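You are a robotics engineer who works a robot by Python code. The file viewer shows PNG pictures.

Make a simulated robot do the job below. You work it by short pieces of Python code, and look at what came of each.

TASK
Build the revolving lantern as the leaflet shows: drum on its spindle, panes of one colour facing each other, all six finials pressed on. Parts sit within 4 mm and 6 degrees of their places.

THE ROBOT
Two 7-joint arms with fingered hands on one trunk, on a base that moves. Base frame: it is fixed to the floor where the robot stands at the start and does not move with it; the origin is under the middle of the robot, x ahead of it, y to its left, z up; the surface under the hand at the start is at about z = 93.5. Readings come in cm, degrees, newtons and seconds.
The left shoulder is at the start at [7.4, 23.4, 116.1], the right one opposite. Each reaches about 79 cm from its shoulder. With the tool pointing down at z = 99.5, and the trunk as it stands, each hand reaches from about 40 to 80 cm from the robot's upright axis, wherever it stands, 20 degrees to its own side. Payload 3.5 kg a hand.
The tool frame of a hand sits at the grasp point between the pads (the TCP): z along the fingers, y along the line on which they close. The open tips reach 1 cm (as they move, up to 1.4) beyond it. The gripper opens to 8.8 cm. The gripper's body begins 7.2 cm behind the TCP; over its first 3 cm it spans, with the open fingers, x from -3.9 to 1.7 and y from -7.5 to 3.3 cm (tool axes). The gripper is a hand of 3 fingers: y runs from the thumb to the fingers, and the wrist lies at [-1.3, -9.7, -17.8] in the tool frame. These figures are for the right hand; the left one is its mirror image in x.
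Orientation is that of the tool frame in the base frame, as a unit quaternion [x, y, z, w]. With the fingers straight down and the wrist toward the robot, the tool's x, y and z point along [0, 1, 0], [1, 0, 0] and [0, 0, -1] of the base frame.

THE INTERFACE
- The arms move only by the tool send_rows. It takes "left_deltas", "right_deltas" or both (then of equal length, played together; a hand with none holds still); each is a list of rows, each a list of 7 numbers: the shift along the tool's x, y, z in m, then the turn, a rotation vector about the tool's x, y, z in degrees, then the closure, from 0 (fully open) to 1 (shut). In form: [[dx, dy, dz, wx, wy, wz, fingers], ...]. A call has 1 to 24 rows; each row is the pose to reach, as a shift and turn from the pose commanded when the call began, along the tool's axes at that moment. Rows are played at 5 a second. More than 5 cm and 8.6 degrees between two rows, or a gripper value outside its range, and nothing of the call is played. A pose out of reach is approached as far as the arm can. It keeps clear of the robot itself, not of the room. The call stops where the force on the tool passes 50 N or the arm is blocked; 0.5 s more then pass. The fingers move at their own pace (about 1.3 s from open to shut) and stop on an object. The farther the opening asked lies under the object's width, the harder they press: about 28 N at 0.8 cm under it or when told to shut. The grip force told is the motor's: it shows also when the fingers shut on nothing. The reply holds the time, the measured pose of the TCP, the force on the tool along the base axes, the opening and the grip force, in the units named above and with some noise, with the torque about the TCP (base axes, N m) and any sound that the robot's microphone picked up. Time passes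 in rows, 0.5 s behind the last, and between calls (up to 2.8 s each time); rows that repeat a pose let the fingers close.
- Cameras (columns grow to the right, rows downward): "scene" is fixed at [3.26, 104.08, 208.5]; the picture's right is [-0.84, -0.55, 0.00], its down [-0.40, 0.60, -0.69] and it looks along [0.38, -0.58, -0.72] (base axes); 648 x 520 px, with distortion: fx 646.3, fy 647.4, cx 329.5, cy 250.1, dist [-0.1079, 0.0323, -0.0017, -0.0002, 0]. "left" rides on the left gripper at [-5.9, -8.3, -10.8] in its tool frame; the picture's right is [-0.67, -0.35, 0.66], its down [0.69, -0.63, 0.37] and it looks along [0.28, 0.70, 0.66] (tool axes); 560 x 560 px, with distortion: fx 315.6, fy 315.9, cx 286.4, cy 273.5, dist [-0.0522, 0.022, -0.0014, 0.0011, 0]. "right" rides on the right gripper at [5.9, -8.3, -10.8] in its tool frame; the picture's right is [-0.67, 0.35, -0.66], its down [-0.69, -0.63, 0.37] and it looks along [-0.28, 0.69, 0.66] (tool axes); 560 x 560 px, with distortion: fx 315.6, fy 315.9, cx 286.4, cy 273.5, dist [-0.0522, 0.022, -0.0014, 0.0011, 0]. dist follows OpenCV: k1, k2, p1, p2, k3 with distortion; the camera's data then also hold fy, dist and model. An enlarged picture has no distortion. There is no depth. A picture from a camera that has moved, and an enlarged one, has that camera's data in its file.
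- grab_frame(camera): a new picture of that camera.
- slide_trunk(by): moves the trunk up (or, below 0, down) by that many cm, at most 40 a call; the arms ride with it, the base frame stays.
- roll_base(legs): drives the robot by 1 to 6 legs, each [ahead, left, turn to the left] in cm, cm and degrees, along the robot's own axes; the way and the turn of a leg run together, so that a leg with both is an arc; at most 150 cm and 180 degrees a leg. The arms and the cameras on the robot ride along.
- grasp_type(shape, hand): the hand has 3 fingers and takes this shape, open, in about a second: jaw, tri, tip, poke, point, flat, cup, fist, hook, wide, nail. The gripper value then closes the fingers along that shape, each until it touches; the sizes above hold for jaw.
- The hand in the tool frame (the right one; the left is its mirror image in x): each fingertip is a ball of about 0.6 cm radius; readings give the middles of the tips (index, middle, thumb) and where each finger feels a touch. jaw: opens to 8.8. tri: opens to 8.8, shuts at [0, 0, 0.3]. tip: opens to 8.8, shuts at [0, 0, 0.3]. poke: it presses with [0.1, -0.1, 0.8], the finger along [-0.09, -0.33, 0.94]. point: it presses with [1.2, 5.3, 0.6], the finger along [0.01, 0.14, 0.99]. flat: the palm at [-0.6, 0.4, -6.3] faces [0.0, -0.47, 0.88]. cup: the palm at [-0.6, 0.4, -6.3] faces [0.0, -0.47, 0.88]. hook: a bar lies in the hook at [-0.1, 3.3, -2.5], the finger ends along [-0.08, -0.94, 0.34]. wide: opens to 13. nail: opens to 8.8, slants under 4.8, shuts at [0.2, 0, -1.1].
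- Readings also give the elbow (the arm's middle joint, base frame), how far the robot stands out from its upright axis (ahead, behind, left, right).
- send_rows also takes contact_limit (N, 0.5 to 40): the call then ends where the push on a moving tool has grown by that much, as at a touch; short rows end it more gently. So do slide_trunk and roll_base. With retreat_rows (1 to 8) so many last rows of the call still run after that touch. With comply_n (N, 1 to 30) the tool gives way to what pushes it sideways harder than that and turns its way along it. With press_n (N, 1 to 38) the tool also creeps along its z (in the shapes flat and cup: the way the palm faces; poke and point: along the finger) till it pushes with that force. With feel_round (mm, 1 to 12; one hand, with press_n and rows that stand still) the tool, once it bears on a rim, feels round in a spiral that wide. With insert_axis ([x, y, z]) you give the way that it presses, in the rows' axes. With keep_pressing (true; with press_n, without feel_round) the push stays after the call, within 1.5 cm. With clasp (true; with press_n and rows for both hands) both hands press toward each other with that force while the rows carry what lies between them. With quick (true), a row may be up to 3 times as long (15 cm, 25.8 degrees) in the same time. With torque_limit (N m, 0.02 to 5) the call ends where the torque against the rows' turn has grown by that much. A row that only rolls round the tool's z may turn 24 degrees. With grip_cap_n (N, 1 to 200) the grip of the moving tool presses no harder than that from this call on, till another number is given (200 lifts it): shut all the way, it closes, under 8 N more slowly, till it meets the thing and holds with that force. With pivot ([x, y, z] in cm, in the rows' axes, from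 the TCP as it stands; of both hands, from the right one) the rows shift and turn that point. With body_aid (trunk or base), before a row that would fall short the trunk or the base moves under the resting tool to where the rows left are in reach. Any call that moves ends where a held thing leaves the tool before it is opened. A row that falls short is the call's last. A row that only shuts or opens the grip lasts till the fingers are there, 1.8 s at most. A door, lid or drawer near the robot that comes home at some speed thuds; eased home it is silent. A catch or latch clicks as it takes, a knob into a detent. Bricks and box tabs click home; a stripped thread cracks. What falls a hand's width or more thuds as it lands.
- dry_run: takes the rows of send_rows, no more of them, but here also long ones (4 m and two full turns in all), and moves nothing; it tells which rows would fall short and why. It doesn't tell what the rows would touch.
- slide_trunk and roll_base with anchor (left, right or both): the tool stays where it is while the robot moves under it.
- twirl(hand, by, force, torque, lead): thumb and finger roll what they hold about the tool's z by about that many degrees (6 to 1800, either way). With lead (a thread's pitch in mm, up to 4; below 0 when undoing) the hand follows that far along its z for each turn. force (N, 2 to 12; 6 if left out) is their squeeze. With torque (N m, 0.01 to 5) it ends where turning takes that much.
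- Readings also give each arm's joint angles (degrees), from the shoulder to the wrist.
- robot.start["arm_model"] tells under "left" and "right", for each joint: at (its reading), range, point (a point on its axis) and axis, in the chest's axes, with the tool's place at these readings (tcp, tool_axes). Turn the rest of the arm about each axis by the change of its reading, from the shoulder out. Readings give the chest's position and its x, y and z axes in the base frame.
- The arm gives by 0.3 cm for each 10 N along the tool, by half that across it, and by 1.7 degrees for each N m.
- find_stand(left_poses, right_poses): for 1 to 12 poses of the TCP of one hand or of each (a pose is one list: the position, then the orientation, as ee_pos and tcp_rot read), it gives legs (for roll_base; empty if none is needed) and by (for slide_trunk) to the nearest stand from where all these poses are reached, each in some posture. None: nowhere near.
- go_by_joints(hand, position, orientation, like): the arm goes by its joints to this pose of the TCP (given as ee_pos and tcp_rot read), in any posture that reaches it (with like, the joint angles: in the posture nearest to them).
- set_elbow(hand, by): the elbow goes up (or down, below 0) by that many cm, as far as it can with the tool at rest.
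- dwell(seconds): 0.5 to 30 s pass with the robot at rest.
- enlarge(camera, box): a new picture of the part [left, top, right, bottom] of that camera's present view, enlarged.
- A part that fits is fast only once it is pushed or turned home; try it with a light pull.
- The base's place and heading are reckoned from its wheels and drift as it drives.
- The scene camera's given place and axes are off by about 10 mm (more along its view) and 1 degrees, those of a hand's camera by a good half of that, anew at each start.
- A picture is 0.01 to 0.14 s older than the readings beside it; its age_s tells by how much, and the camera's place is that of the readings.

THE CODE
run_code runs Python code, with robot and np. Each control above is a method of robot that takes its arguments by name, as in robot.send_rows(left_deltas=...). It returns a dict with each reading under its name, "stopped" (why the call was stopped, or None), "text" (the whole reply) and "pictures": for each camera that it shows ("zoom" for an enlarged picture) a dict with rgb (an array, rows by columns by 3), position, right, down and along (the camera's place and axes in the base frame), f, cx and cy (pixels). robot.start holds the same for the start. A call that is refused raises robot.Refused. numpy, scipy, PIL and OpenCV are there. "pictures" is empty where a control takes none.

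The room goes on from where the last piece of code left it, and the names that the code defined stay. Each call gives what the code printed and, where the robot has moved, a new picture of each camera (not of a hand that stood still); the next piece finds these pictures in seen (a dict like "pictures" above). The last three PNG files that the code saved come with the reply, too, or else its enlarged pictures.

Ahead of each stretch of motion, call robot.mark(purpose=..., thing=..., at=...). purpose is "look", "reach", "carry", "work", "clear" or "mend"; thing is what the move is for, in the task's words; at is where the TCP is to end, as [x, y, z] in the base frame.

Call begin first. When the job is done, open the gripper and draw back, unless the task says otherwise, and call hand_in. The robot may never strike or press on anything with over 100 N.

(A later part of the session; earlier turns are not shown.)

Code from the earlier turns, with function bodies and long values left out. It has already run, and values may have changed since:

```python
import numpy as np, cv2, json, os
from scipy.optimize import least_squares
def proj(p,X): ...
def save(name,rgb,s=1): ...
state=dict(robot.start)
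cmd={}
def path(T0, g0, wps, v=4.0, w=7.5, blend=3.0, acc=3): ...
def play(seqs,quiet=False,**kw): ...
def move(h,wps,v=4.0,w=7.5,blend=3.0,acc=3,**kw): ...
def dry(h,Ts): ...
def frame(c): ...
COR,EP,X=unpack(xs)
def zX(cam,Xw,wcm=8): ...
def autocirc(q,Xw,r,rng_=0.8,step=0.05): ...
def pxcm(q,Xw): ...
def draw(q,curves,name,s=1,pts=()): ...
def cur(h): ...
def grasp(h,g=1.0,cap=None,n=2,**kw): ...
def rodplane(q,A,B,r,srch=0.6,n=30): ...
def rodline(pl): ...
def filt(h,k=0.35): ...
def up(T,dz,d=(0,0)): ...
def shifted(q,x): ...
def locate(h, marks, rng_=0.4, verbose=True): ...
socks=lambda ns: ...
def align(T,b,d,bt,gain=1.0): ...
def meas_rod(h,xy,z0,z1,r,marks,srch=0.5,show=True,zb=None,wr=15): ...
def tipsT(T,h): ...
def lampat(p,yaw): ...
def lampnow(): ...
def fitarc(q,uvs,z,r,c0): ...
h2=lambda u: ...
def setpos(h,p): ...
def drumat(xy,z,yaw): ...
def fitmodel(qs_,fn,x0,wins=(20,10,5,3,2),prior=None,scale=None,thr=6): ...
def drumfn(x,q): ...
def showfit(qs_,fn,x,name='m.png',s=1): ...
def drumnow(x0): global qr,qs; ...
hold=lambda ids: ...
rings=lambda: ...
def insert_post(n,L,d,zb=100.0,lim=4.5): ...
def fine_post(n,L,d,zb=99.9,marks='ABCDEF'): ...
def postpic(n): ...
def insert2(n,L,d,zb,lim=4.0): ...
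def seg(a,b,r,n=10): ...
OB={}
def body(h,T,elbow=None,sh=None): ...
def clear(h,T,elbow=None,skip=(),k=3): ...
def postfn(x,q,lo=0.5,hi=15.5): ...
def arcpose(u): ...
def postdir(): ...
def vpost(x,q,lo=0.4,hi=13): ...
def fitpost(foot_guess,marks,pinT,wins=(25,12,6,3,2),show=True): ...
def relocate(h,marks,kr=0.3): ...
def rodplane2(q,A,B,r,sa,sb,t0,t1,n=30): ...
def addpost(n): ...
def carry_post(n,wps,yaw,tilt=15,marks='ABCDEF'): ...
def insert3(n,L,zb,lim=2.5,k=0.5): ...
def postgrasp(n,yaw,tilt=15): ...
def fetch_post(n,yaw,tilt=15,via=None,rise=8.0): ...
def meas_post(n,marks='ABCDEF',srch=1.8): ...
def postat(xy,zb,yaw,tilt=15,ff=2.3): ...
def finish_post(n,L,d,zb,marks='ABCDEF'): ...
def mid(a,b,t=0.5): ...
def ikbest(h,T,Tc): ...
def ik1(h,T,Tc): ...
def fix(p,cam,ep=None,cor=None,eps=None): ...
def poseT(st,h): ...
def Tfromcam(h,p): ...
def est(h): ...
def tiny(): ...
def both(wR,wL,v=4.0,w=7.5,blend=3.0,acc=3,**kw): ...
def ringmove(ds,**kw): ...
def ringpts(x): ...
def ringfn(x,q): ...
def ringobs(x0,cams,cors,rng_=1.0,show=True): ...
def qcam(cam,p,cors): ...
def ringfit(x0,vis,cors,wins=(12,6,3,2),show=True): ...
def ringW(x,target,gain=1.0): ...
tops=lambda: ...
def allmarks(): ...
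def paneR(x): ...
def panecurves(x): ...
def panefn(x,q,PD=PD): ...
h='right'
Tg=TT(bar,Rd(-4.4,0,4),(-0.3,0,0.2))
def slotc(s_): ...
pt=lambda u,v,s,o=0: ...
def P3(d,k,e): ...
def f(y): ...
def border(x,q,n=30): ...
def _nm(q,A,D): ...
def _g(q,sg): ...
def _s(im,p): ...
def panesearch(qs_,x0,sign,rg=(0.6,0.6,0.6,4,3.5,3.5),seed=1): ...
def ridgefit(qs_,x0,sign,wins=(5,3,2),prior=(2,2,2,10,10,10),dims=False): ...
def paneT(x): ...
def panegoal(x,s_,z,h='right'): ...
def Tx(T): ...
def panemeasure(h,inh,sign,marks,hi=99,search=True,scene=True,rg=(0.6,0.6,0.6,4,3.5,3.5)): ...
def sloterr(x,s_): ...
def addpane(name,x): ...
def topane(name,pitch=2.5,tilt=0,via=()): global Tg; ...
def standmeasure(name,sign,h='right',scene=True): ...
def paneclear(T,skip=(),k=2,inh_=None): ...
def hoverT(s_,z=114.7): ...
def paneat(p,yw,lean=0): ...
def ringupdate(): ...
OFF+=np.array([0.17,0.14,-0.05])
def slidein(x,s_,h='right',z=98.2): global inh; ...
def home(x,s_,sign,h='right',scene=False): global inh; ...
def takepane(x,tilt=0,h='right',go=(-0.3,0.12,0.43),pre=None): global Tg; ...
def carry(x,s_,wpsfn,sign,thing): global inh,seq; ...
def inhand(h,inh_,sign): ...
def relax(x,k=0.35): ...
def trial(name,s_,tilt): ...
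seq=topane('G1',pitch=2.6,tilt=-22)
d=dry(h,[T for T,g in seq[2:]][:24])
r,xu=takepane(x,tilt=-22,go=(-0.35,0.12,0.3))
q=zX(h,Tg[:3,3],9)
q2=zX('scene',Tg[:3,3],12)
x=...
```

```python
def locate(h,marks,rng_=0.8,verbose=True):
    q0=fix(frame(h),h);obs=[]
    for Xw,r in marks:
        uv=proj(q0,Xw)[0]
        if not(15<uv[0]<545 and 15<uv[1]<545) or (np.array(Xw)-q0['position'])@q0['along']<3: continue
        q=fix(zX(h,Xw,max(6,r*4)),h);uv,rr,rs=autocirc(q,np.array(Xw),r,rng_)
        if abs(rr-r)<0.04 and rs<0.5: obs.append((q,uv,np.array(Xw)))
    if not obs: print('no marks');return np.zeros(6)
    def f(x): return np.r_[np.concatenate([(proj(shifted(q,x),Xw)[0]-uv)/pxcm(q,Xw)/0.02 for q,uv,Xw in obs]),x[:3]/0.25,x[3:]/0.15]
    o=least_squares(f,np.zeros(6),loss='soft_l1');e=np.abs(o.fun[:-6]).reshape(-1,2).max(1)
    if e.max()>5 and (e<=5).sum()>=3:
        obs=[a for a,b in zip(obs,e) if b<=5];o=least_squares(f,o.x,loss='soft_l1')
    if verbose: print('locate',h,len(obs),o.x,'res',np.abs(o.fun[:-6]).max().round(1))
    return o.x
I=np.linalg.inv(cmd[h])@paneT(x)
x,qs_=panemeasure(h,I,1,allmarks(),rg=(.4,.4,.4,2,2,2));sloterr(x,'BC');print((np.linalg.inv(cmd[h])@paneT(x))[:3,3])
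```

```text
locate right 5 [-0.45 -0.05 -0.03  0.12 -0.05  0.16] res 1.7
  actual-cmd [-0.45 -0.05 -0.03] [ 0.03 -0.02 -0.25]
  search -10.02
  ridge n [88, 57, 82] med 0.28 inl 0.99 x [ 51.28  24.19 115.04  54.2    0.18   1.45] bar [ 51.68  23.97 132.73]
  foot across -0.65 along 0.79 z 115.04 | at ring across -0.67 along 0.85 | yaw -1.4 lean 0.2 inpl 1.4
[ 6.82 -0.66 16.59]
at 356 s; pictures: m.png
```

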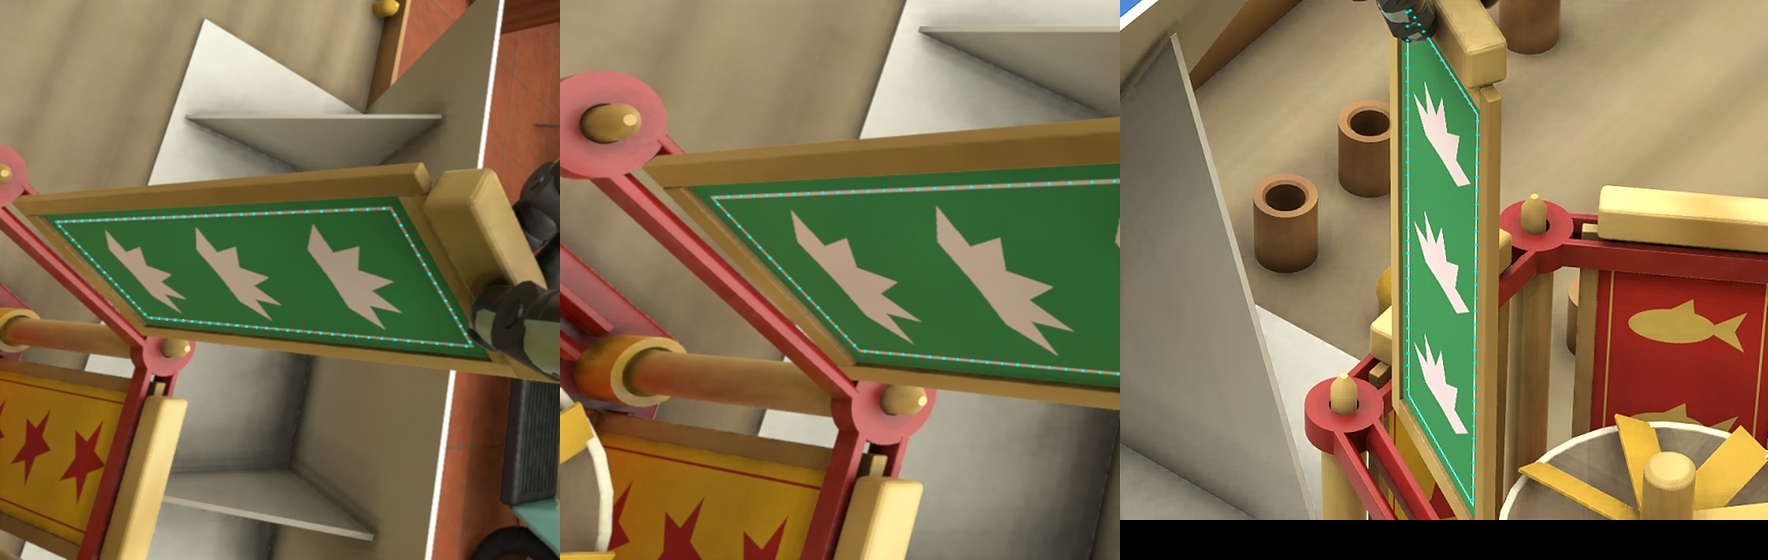

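```python
print(robot.start['arm_model']['right'].keys() if isinstance(robot.start['arm_model']['right'],dict) else '')
xr=relax(x,0.3)
Ta=panegoal(xr,'BC',113.7);Tb=panegoal(xr,'BC',95.8)
d=dry(h,[Ta,up(Ta,-4),up(Ta,-9),Tb]);print(d)
if d.startswith('every'):
    inh=np.linalg.inv(cmd[h])@paneT(xr)
    r=move(h,[(Ta,1.0)],v=0.5,w=1.8,acc=2,contact_limit=2.5);print(state[h+'_fingertips'])
    x,qs_=panemeasure(h,inh,1,allmarks(),rg=(.4,.4,.4,3,2,2));sloterr(x,'BC');print((np.linalg.inv(cmd[h])@paneT(x))[:3,3])
```

```text
dict_keys(['at', 'range', 'point', 'axis', 'slides', 'tcp', 'tool_axes'])
every row is in reach
right fingertips at the last pose, as now bent (base frame): [[52.4, 25.3, 113.3], [53.4, 24.6, 113.8], [51.6, 23.4, 113.6]]
right t 358.7 pos [52.19, 24.51, 131.87] err [ 0.27 -0.04  0.09] 0.54 F [0.1, 0.2, -0.6] M [0.02, -0.01, 0.02] open 0.56 gf 7.5 q [118.1, 39.7, -100.7, 94.5, -109.6, 49.1, -167.1] stop None
[[0.52, 0.83, 0.37], [-0.89, 0.84, 0.41], [-0.08, -1.27, 0.19]]
locate right 5 [-0.48 -0.11 -0.06  0.22 -0.18  0.15] res 1.4
  actual-cmd [-0.15 -0.13 -0.06] [-0.07  0.6  -0.05]
  search -10.38
  ridge n [89, 57, 81] med 0.25 inl 0.96 x [ 51.88  24.23 113.69  55.85   0.32   0.88] bar [ 52.16  24.16 131.39]
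  foot across -0.27 along 0.33 z 113.69 | at ring across -0.30 along 0.34 | yaw 0.2 lean 0.3 inpl 0.9
[ 6.9  -0.74 16.5 ]
at 359 s; pictures: scene, right, m.png
```

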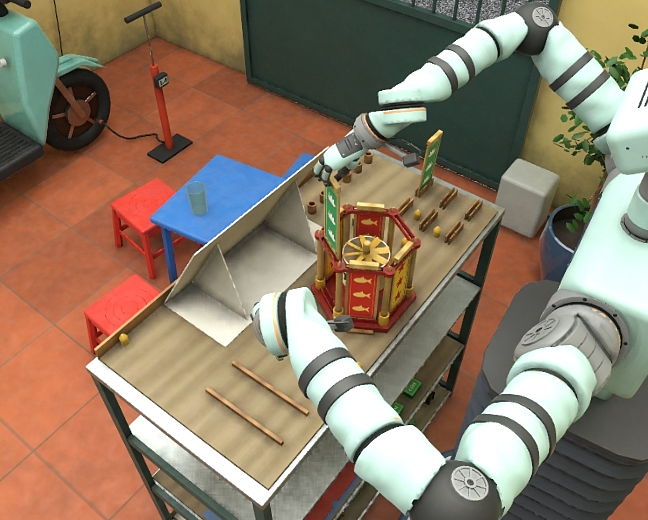

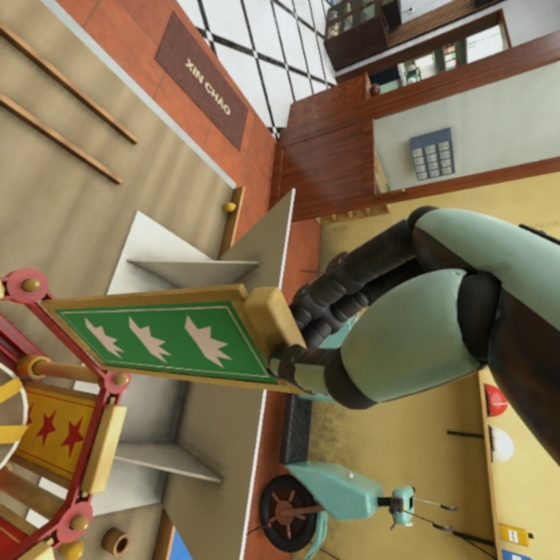

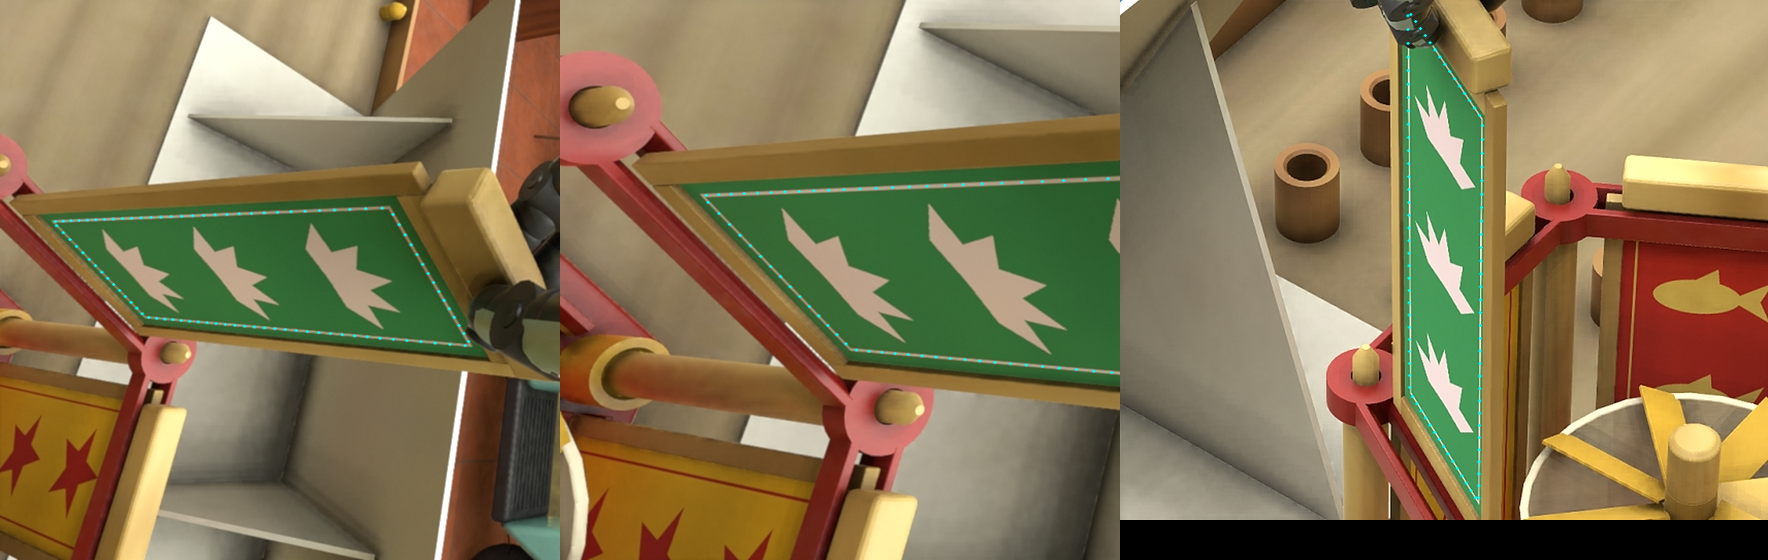

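```python
def slidein(x,s_,h='right',z=98.2):
    global inh
    Ta=panegoal(x,s_,min(113.8,x[2]-0.1));Tb=panegoal(x,s_,z)
    inh=np.linalg.inv(cmd[h])@paneT(x)
    seq=path(cmd[h],1.0,[(Ta,1.0)],v=0.5,w=1.5)+[(Ta,1.0)]+path(Ta,1.0,[(Tb,1.0)],v=1.2,acc=3)
    r=play({h:seq},contact_limit=2.5);print(state[h+'_fingertips']);return r
r=slidein(relax(x,0.1),'BC')
x,qs_=panemeasure(h,inh,1,allmarks(),rg=(.4,.4,.4,3,2,2.5),scene=True)
sloterr(x,'BC');print((np.linalg.inv(cmd[h])@paneT(x))[:3,3])
```

```text
right t 366.1 pos [52.52, 24.43, 116.84] err [0. 0. 0.] 0.0 F [0.0, 0.2, 0.5] M [0.03, 0.0, -0.01] open 0.4 gf 7.9 q [103.3, 32.5, -106.2, 95.9, -140.1, 44.8, -143.0] stop stopped in row 18 (right hand): the force on the tool changed by as much as was asked; the commanded pose now lies on the row's line, as far along as the tool got
[[0.49, 0.62, 0.27], [-1.01, 0.82, 0.47], [-0.07, -1.16, 0.31]]
locate right 2 [-0.46  0.18 -0.08  0.02  0.04 -0.02] res 0.2
  actual-cmd [-0.44  0.02  0.03] [-0.   -0.11  0.06]
  search -7.42
  ridge n [72, 54, 70] med 0.23 inl 0.88 x [52.53 24.31 98.81 56.5  -0.82  0.07] bar [ 52.41  24.08 116.51]
  foot across 0.16 along -0.17 z 98.81 | at ring across -0.06 along -0.20 | yaw 0.9 lean -0.8 inpl 0.1
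[ 6.95 -0.53 16.52]
at 366 s; pictures: scene, right, m.png
```

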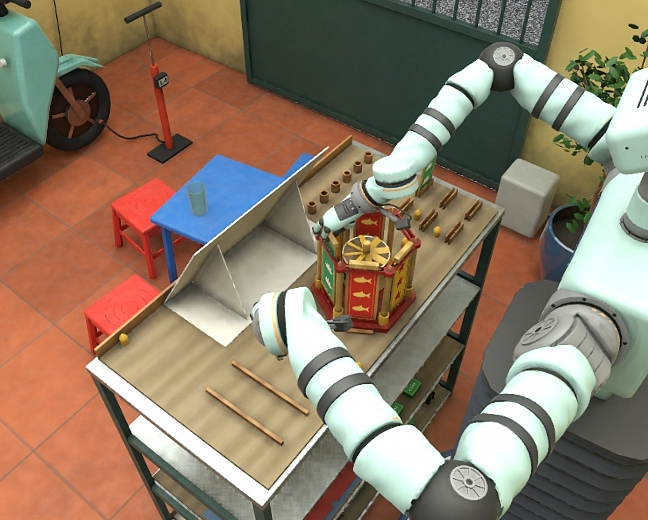

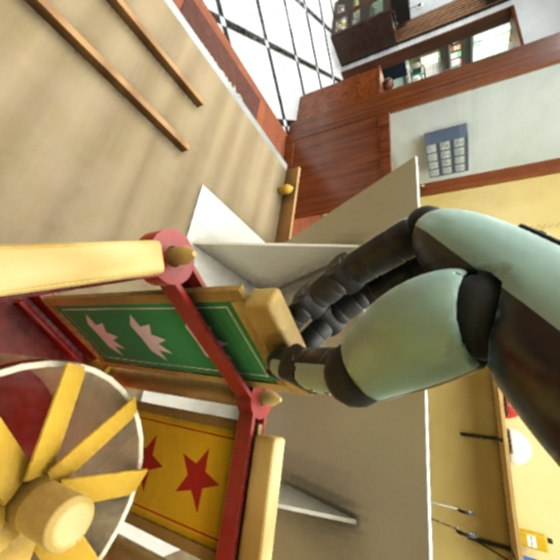

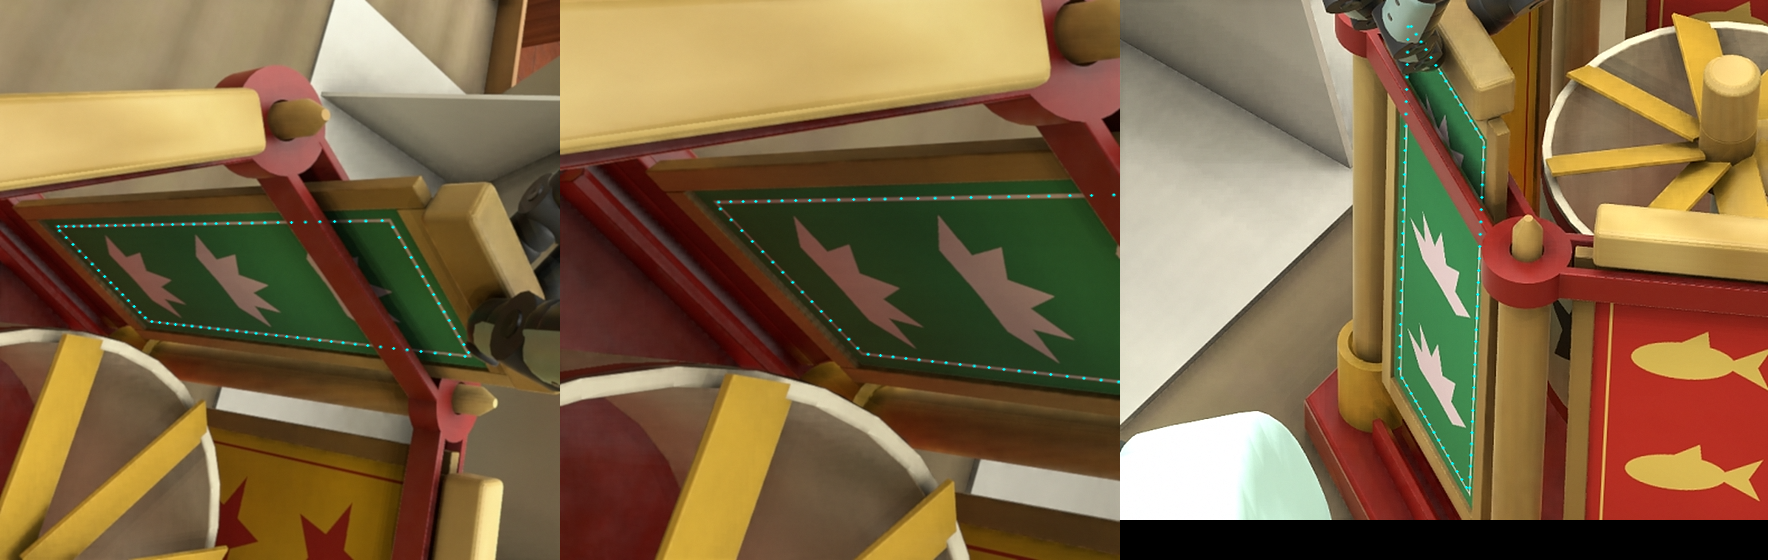

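```python
Ta=panegoal(x,'BC',99.0);Tb=panegoal(x,'BC',95.8)
a_=np.array([-np.sin(np.radians(55.6)),np.cos(np.radians(55.6))])
Ta=up(Ta,0,0.05*a_);Tb=up(Tb,0,0.03*a_)
inh=np.linalg.inv(cmd[h])@paneT(x)
seq=path(cmd[h],1.0,[(Ta,1.0)],v=0.3,w=1.0,acc=1)+[(Ta,1.0)]+path(Ta,1.0,[(Tb,1.0)],v=0.35,acc=1)
r=play({h:seq},contact_limit=2.5)
x,qs_=panemeasure(h,inh,1,allmarks(),rg=(.4,.4,.4,2,2,2),scene=True)
sloterr(x,'BC');print((np.linalg.inv(cmd[h])@paneT(x))[:3,3])
```

```text
right t 369.3 pos [52.25, 24.85, 114.17] err [0. 0. 0.] 0.0 F [-0.9, 0.7, 2.6] M [-0.01, -0.01, 0.0] open 0.35 gf 8.3 q [100.8, 29.8, -106.8, 94.2, -143.6, 45.8, -140.4] stop stopped in row 13 (right hand): the force on the tool changed by as much as was asked; the commanded pose now lies on the row's line, as far along as the tool got
locate right 2 [-0.34 -0.08 -0.1   0.03  0.04 -0.01] res 0.1
  actual-cmd [-0.42  0.    0.09] [-0.05 -0.04 -0.15]
  search -5.11
  ridge n [49, 38, 62] med 0.24 inl 0.91 x [51.95 24.52 95.62 55.52  0.14  0.54] bar [ 52.11  24.46 113.32]
  foot across 0.00 along 0.43 z 95.62 | at ring across 0.03 along 0.27 | yaw -0.1 lean 0.1 inpl 0.5
[ 7.27 -0.76 17.  ]
at 369 s; pictures: scene, right, m.png
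```

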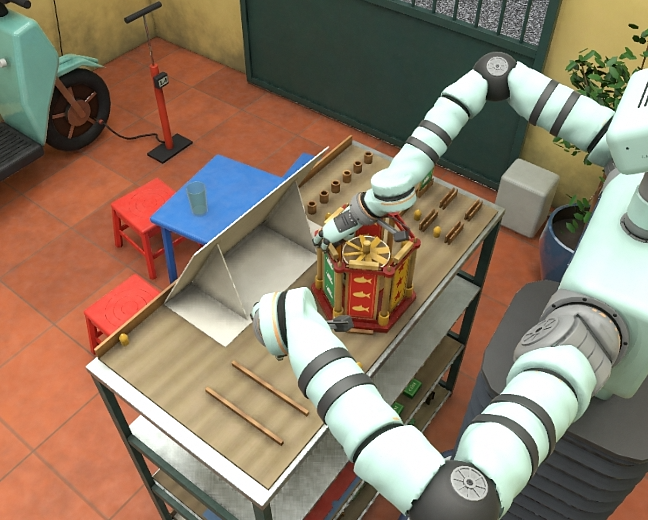

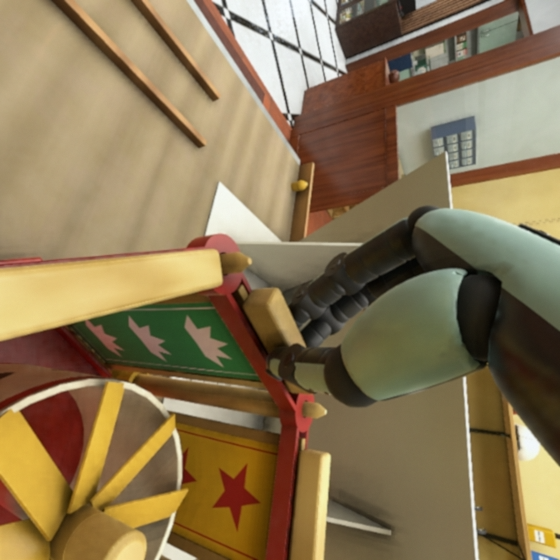

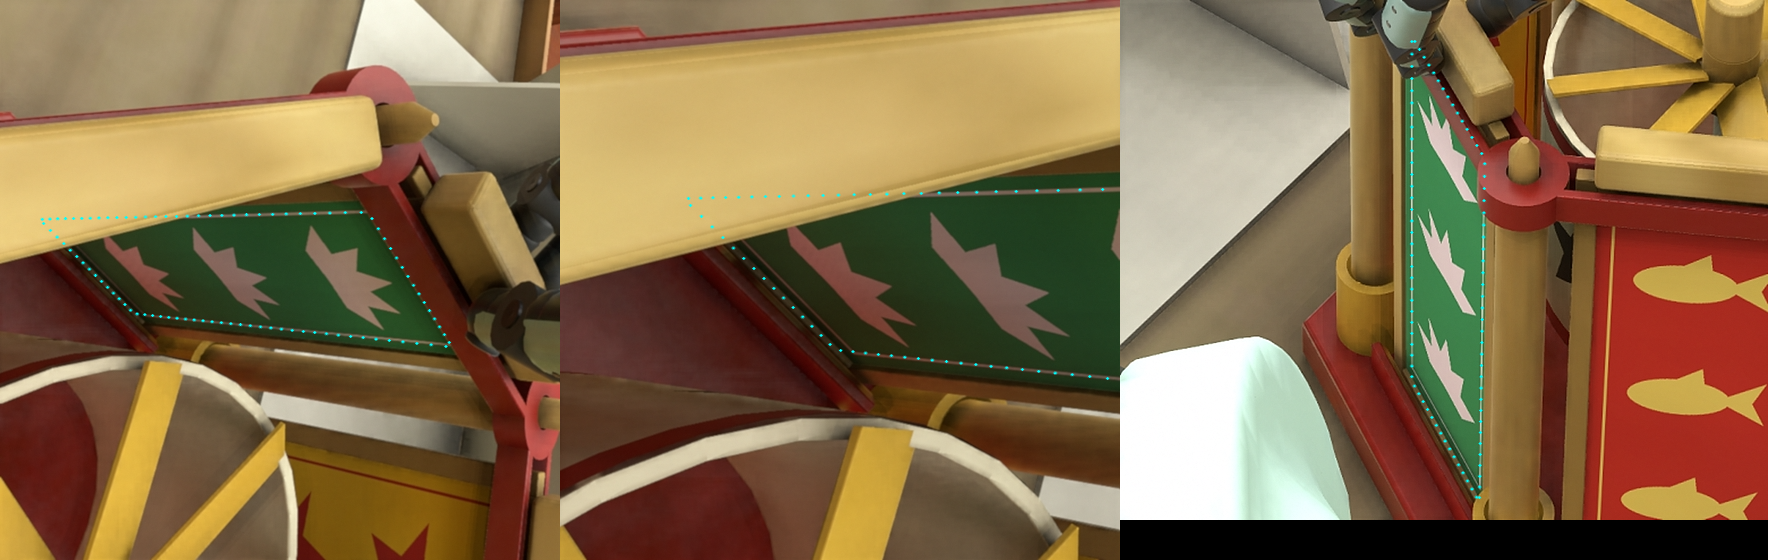

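```python
addpane('pBC',np.r_[slotc('BC')[1][:2],96.0,55.6,0,0])
OFF+=np.array([-0.22,0.05,0])
X['G2'][0]+=0.3
seq=topane('G2',pitch=2.6,tilt=-22)
X['G2'][0]-=0.3
d=dry(h,[T for T,g in seq[2:]][:24]);print(d)
if d.startswith('every'):
    robot.mark(purpose='reach',thing='green pane',at=Tg[:3,3].round(1).tolist())
    r=play({h:seq})
    x,qs_=standmeasure('G2',1)
    q=fix(zX('scene',np.array([49,20,105.]),26),'scene');draw(q,panecurves(np.r_[slotc('BC')[1][:2],96.05,55.6,0,0]),'a.png',1.6)
```

```text
min clear (6.9, 'thumbbase', 'G2')
every row is in reach
right fingertips at the last pose, as now bent (base frame): [[52.5, -22.6, 115.3], [52.5, -23.9, 115.8], [50.5, -23.0, 115.5]]
right t 375.1 pos [51.36, -23.01, 115.74] err [-0.37 -0.09  0.24] 0.6 F [-0.1, 0.4, 0.1] M [-0.01, 0.03, 0.0] open 3.25 gf 0.0 q [96.8, 81.5, -120.4, 102.7, -147.7, 53.7, -129.5] stop None
locate right 5 [ 0.17  0.08 -0.01  0.   -0.02  0.08] res 0.6
  actual-cmd [-0.18  0.03  0.08] [-0.47  0.08 -0.11]
  search -8.14
  ridge n [74, 56] med 0.07 inl 1.0 x [ 51.93 -23.33  94.5   -4.44  -2.96   0.06] bar [ 51.02 -23.28 112.17]
at 375 s; pictures: scene, right, m.png, a.png
```

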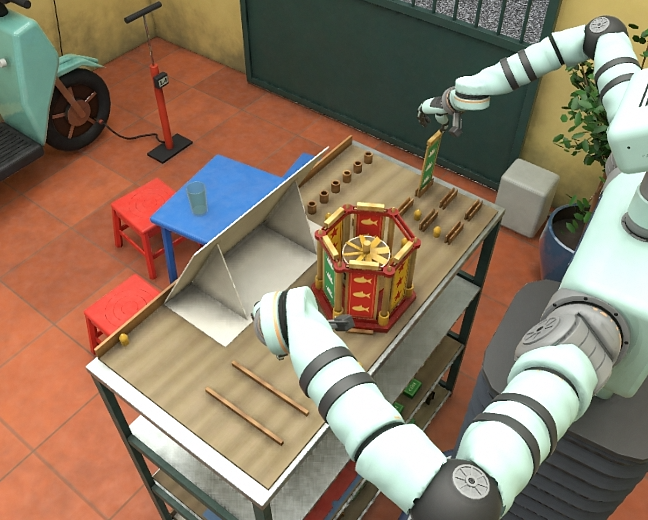

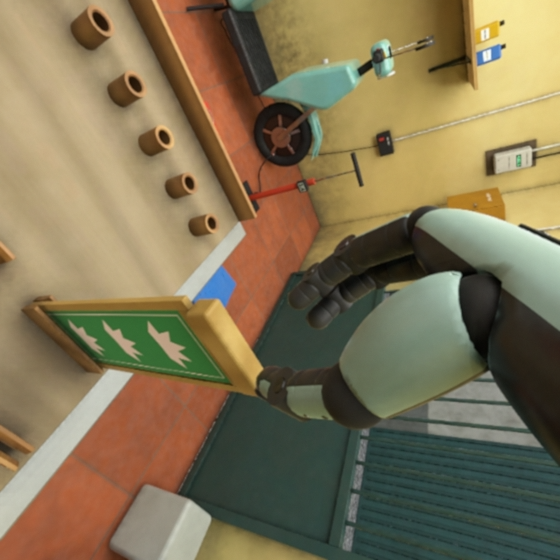

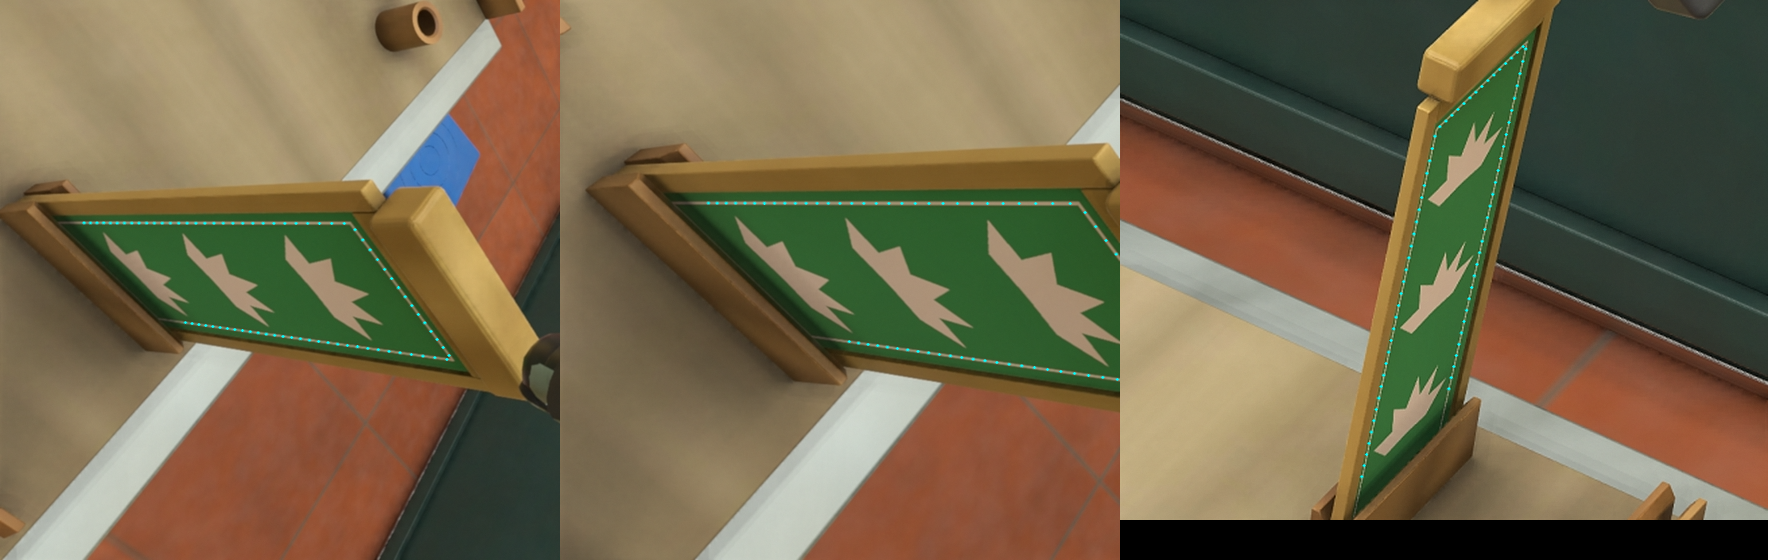

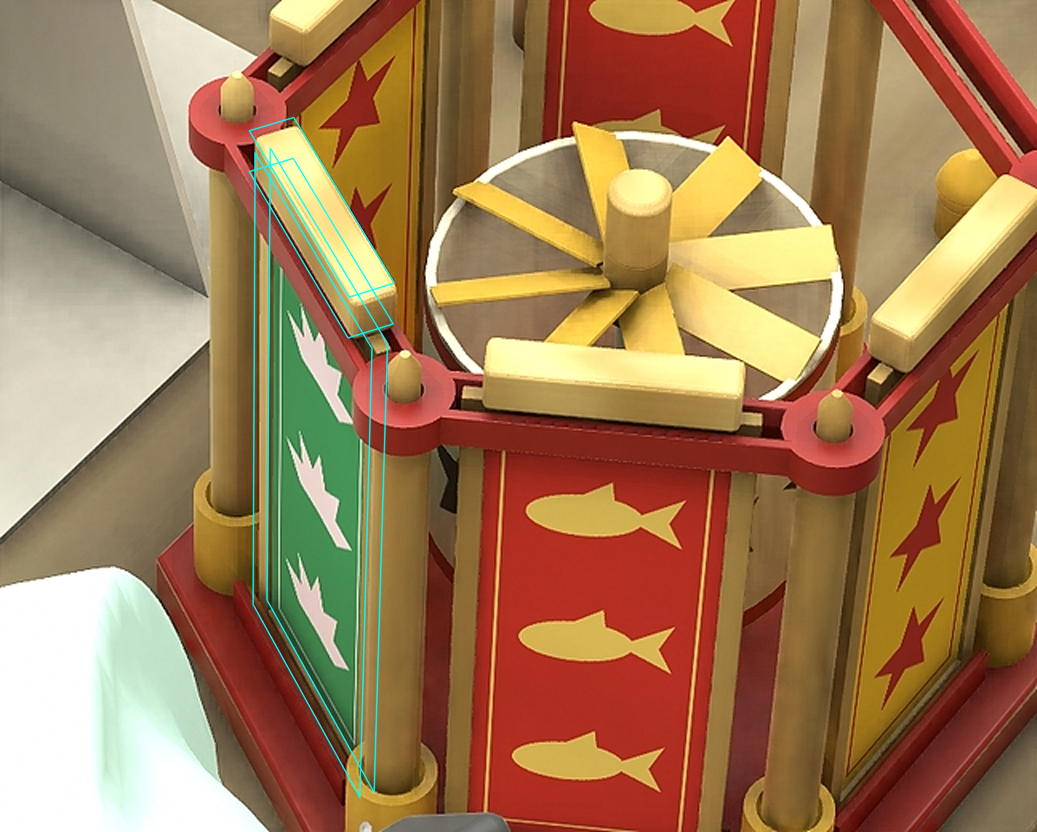

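```python
r,xu=takepane(x,tilt=-22,go=(-0.35,0.12,0.3))
OB.pop('G2',None)
if not r['stopped'] and state['right_grip_force']>6 and 0.35<state['right_opening']<0.95 and abs(state['right_force'][0])<1.5:
    x=carry(xu,'EF',lambda f0:[paneat(f0+[0,0,6],-4.4,-0.5),paneat([46.5,-6,116.7],24),paneat([43,8.7,116.6],53)],1,'green pane')
```

```text
right t 376.7 pos [51.67, -22.97, 112.41] err [ 0.06 -0.04 -0.06] 0.3 F [-0.1, -0.1, -0.2] M [-0.01, 0.0, 0.03] open 3.39 gf 0.1 q [93.0, 78.3, -121.5, 100.4, -151.9, 51.4, -122.3] stop None
right t 378.4 pos [51.69, -22.98, 112.43] err [ 0.08 -0.05 -0.04] 0.25 F [0.4, 1.0, 1.1] M [-0.01, -0.01, -0.03] open 0.22 gf 8.2 q [93.1, 78.3, -121.5, 100.4, -151.9, 51.4, -122.4] stop None
[[0.49, 0.51, 0.45], [-0.87, 0.51, 0.33], [0.0, -1.49, 0.32]] ['right_touch: [[0.6, 0.09, 0.43], [-0.91, 0.05, 0.29], [0.04, -1.03, 0.33]]']
at 378 s; pictures: scene, right
```

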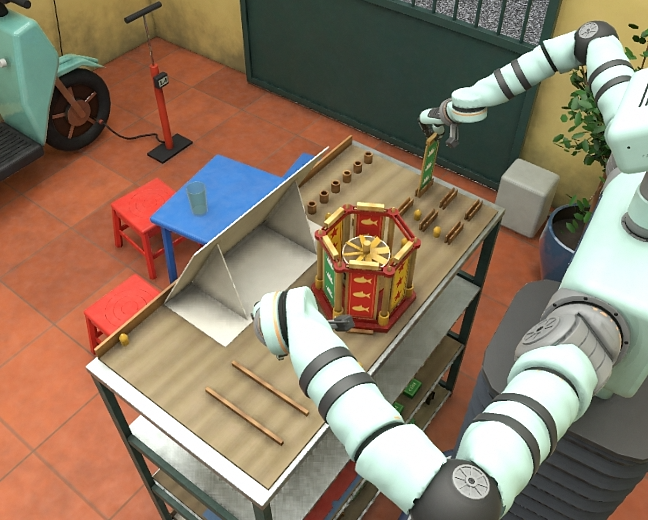

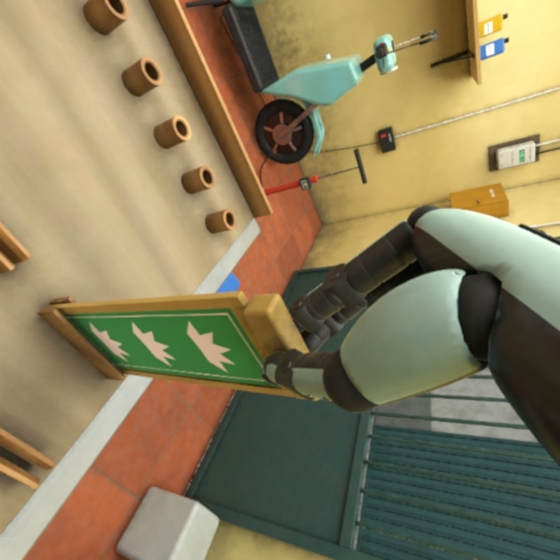

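```python
x,qs_=standmeasure('G2',1)
print(np.linalg.inv(cmd[h])@np.r_[paneR(x)@[0,0,17.7]+x[:3],1])
q=zX(h,Tg[:3,3],9);q2=zX('scene',Tg[:3,3],12);save('a.png',np.hstack([q['rgb'][:520],q2['rgb']]),1.2)
```

```text
locate right 4 [ 0.2   0.01  0.01 -0.01 -0.02  0.01] res 0.4
  actual-cmd [0.2  0.08 0.02] [-0.21 -0.2  -0.14]
  search -7.61
  ridge n [71, 51] med 0.07 inl 1.0 x [ 51.92 -23.34  94.48  -4.4   -1.81   0.13] bar [ 51.37 -23.33 112.17]
[-0.45 -0.33  0.37  1.  ]
at 378 s; pictures: m.png, a.png
```

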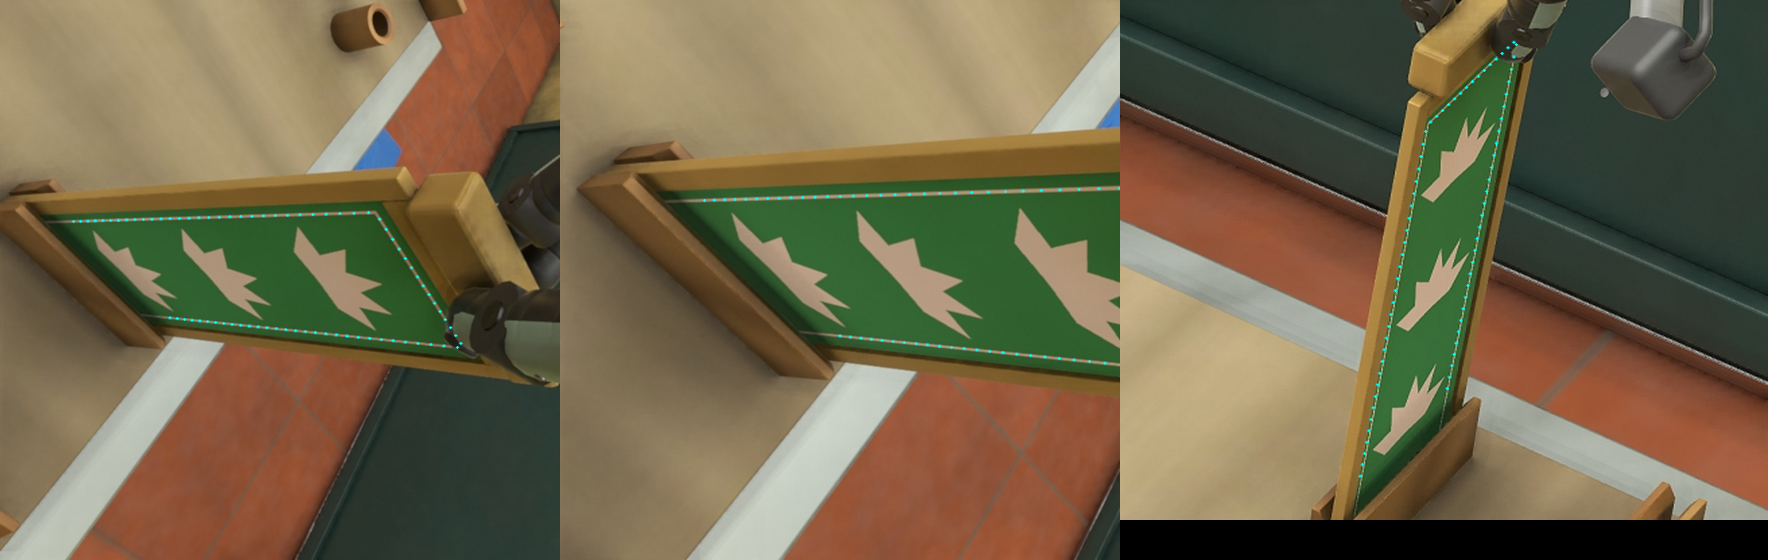

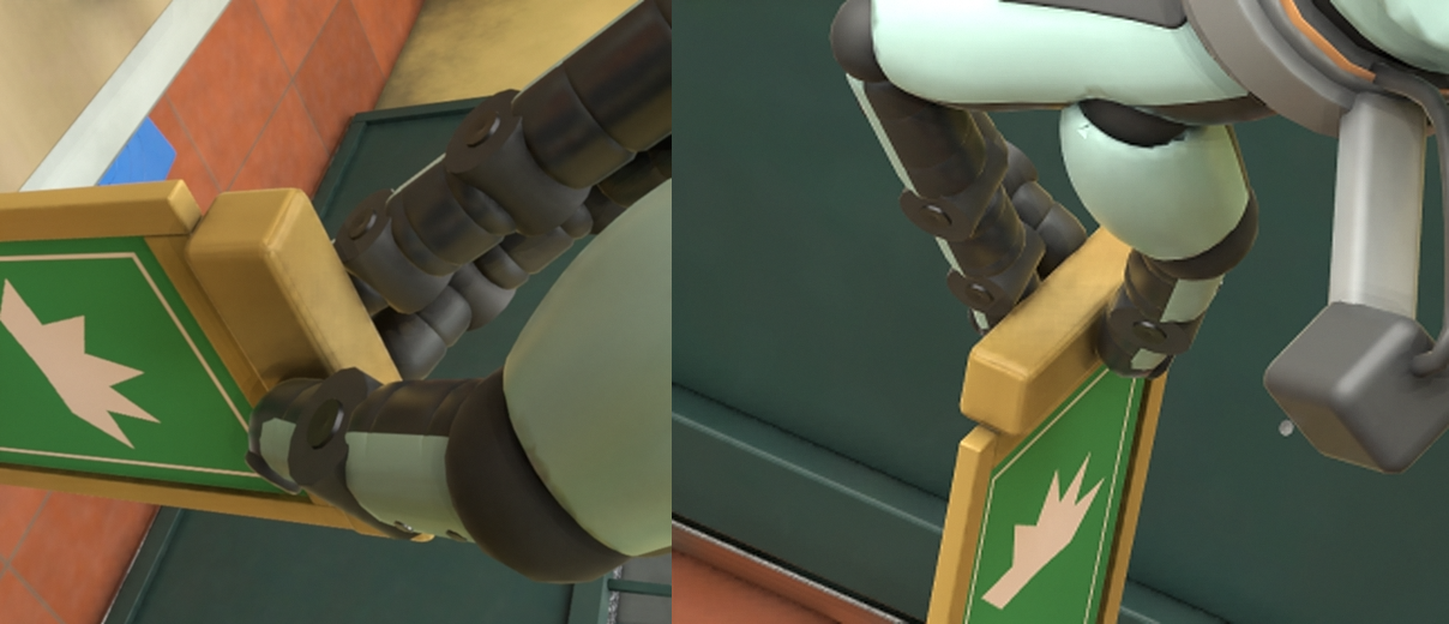

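```python
x=carry(x,'EF',lambda f0:[paneat(f0+[-0.05,0,6],-4.4,-1.0),paneat([46.5,-6,116.7],24),paneat([43,8.7,116.6],53)],1,'green pane')
```

```text
[ 6.24 -0.56 16.75]
18 [(26.6, 'ring'), (26.6, 'ring'), (26.5, 'ring'), (25.0, 'postF'), (22.5, 'ring'), (20.1, 'postF'), (17.7, 'postF'), (15.3, 'ring'), (13.0, 'postF'), (10.9, 'postF'), (9.0, 'postF'), (6.9, 'postF'), (5.3, 'postF'), (4.3, 'postF'), (3.1, 'postF'), (2.2, 'postF'), (1.3, 'postF'), (1.1, 'postE')]
every row is in reach
right fingertips at the last pose, as now bent (base frame): [[42.4, 11.1, 132.4], [43.5, 10.4, 133.0], [41.7, 9.2, 132.6]]
right t 383.0 pos [42.51, 10.4, 132.96] err [ 0.18 -0.13  0.25] 0.11 F [0.2, 0.3, 0.0] M [0.03, 0.01, -0.03] open 0.35 gf 7.8 q [123.9, 71.0, -105.1, 127.7, -114.0, 51.3, -164.7] stop None
[[0.44, 0.72, 0.42], [-0.93, 0.54, 0.4], [0.05, -1.4, 0.33]]
  ring moved [ 0.01 -0.01] -0.07 n 6 res 0.01 centre [47.43 17.14]
locate right 12 [-0.19 -0.2   0.01  0.12 -0.01  0.12] res 2.0
  actual-cmd [ 0.04 -0.33  0.23] [-0.05 -0.03 -0.04]
  search -4.37
  ridge n [24, 8, 66] med 0.12 inl 0.91 x [ 41.84  10.84 115.11  51.4   -1.09   3.49] bar [ 42.47   9.91 132.77]
  foot across 0.32 along 1.04 z 115.11 | at ring across 0.36 along 1.19 | yaw -4.2 lean -1.1 inpl 3.5
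[ 7.34 -0.   16.12]
at 383 s; pictures: scene, right, m.png
```

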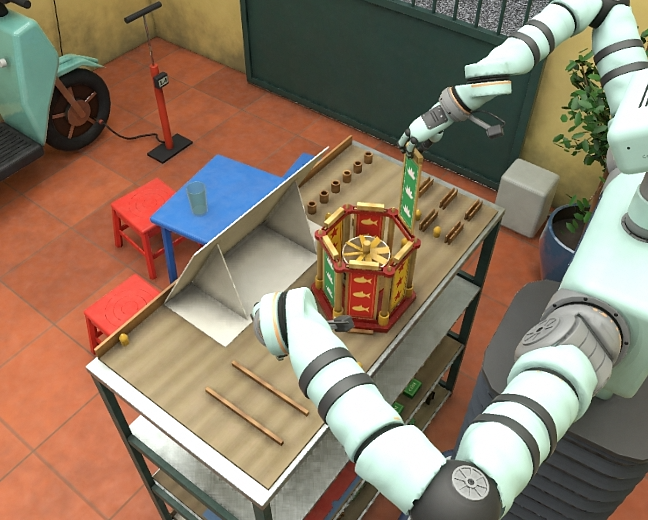

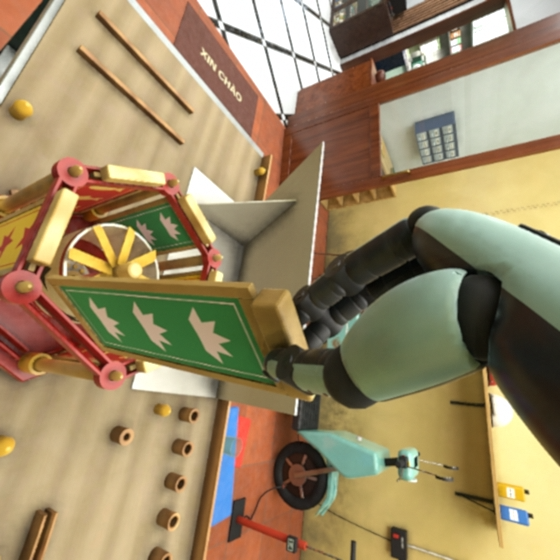

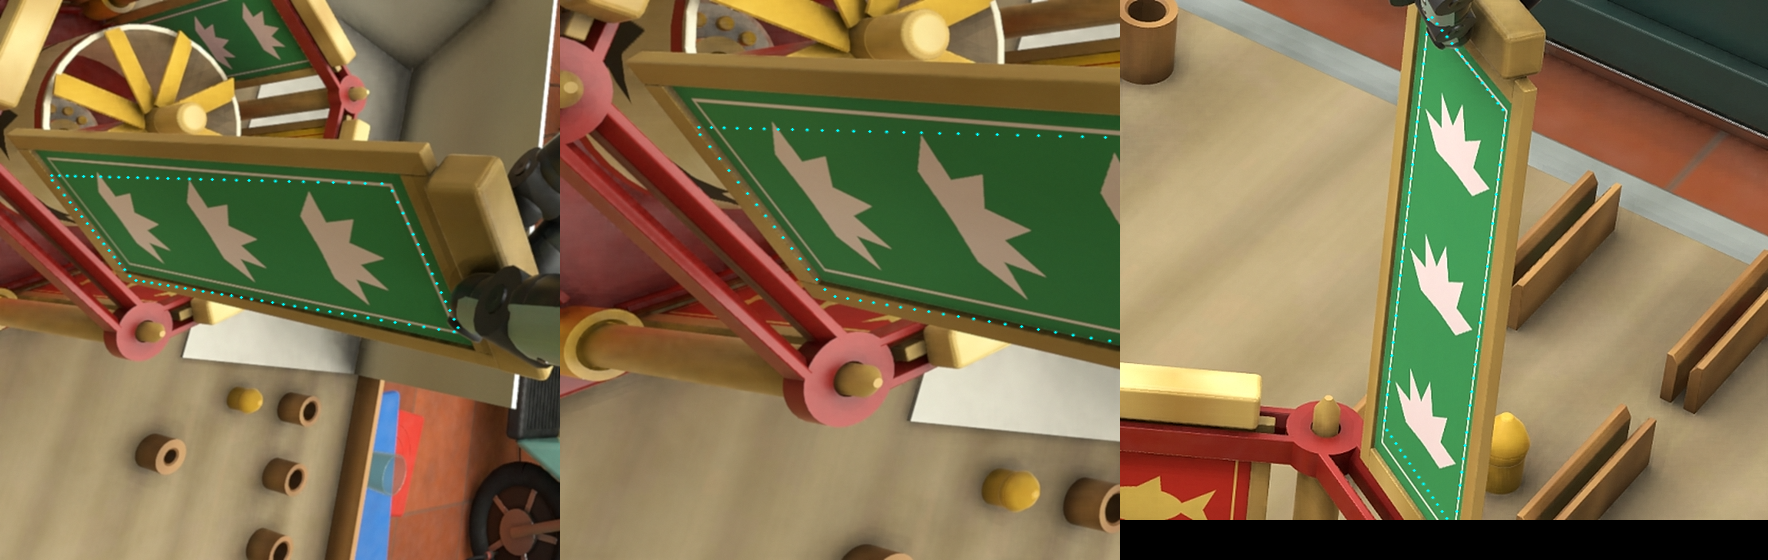

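```python
x=panesearch(qs_,x,1,(0.6,0.6,0.6,4,3.5,3.5));x=ridgefit(qs_,x,1);sloterr(x,'EF');showfit(qs_,border,x)
print((np.linalg.inv(cmd[h])@paneT(x))[:3,3],np.linalg.inv(cmd[h])@np.r_[paneR(x)@[0,0,17.7]+x[:3],1])
q=zX(h,cmd[h][:3,3],9);q2=zX('scene',cmd[h][:3,3],10);save('a.png',np.hstack([q['rgb'][:520],q2['rgb']]),1.2)
```

```text
search -0.62
  ridge n [0, 0, 4] med 0.13 inl 1.0 x [ 39.9   10.21 115.75  53.66   1.85   7.29] bar [ 42.05   9.33 133.3 ]
  foot across -1.30 along 2.28 z 115.75 | at ring across -1.40 along 2.69 | yaw -1.9 lean 1.8 inpl 7.3
[ 8.25 -1.6  15.04] [-0.47 -0.89 -0.34  1.  ]
at 383 s; pictures: m.png, a.png
```

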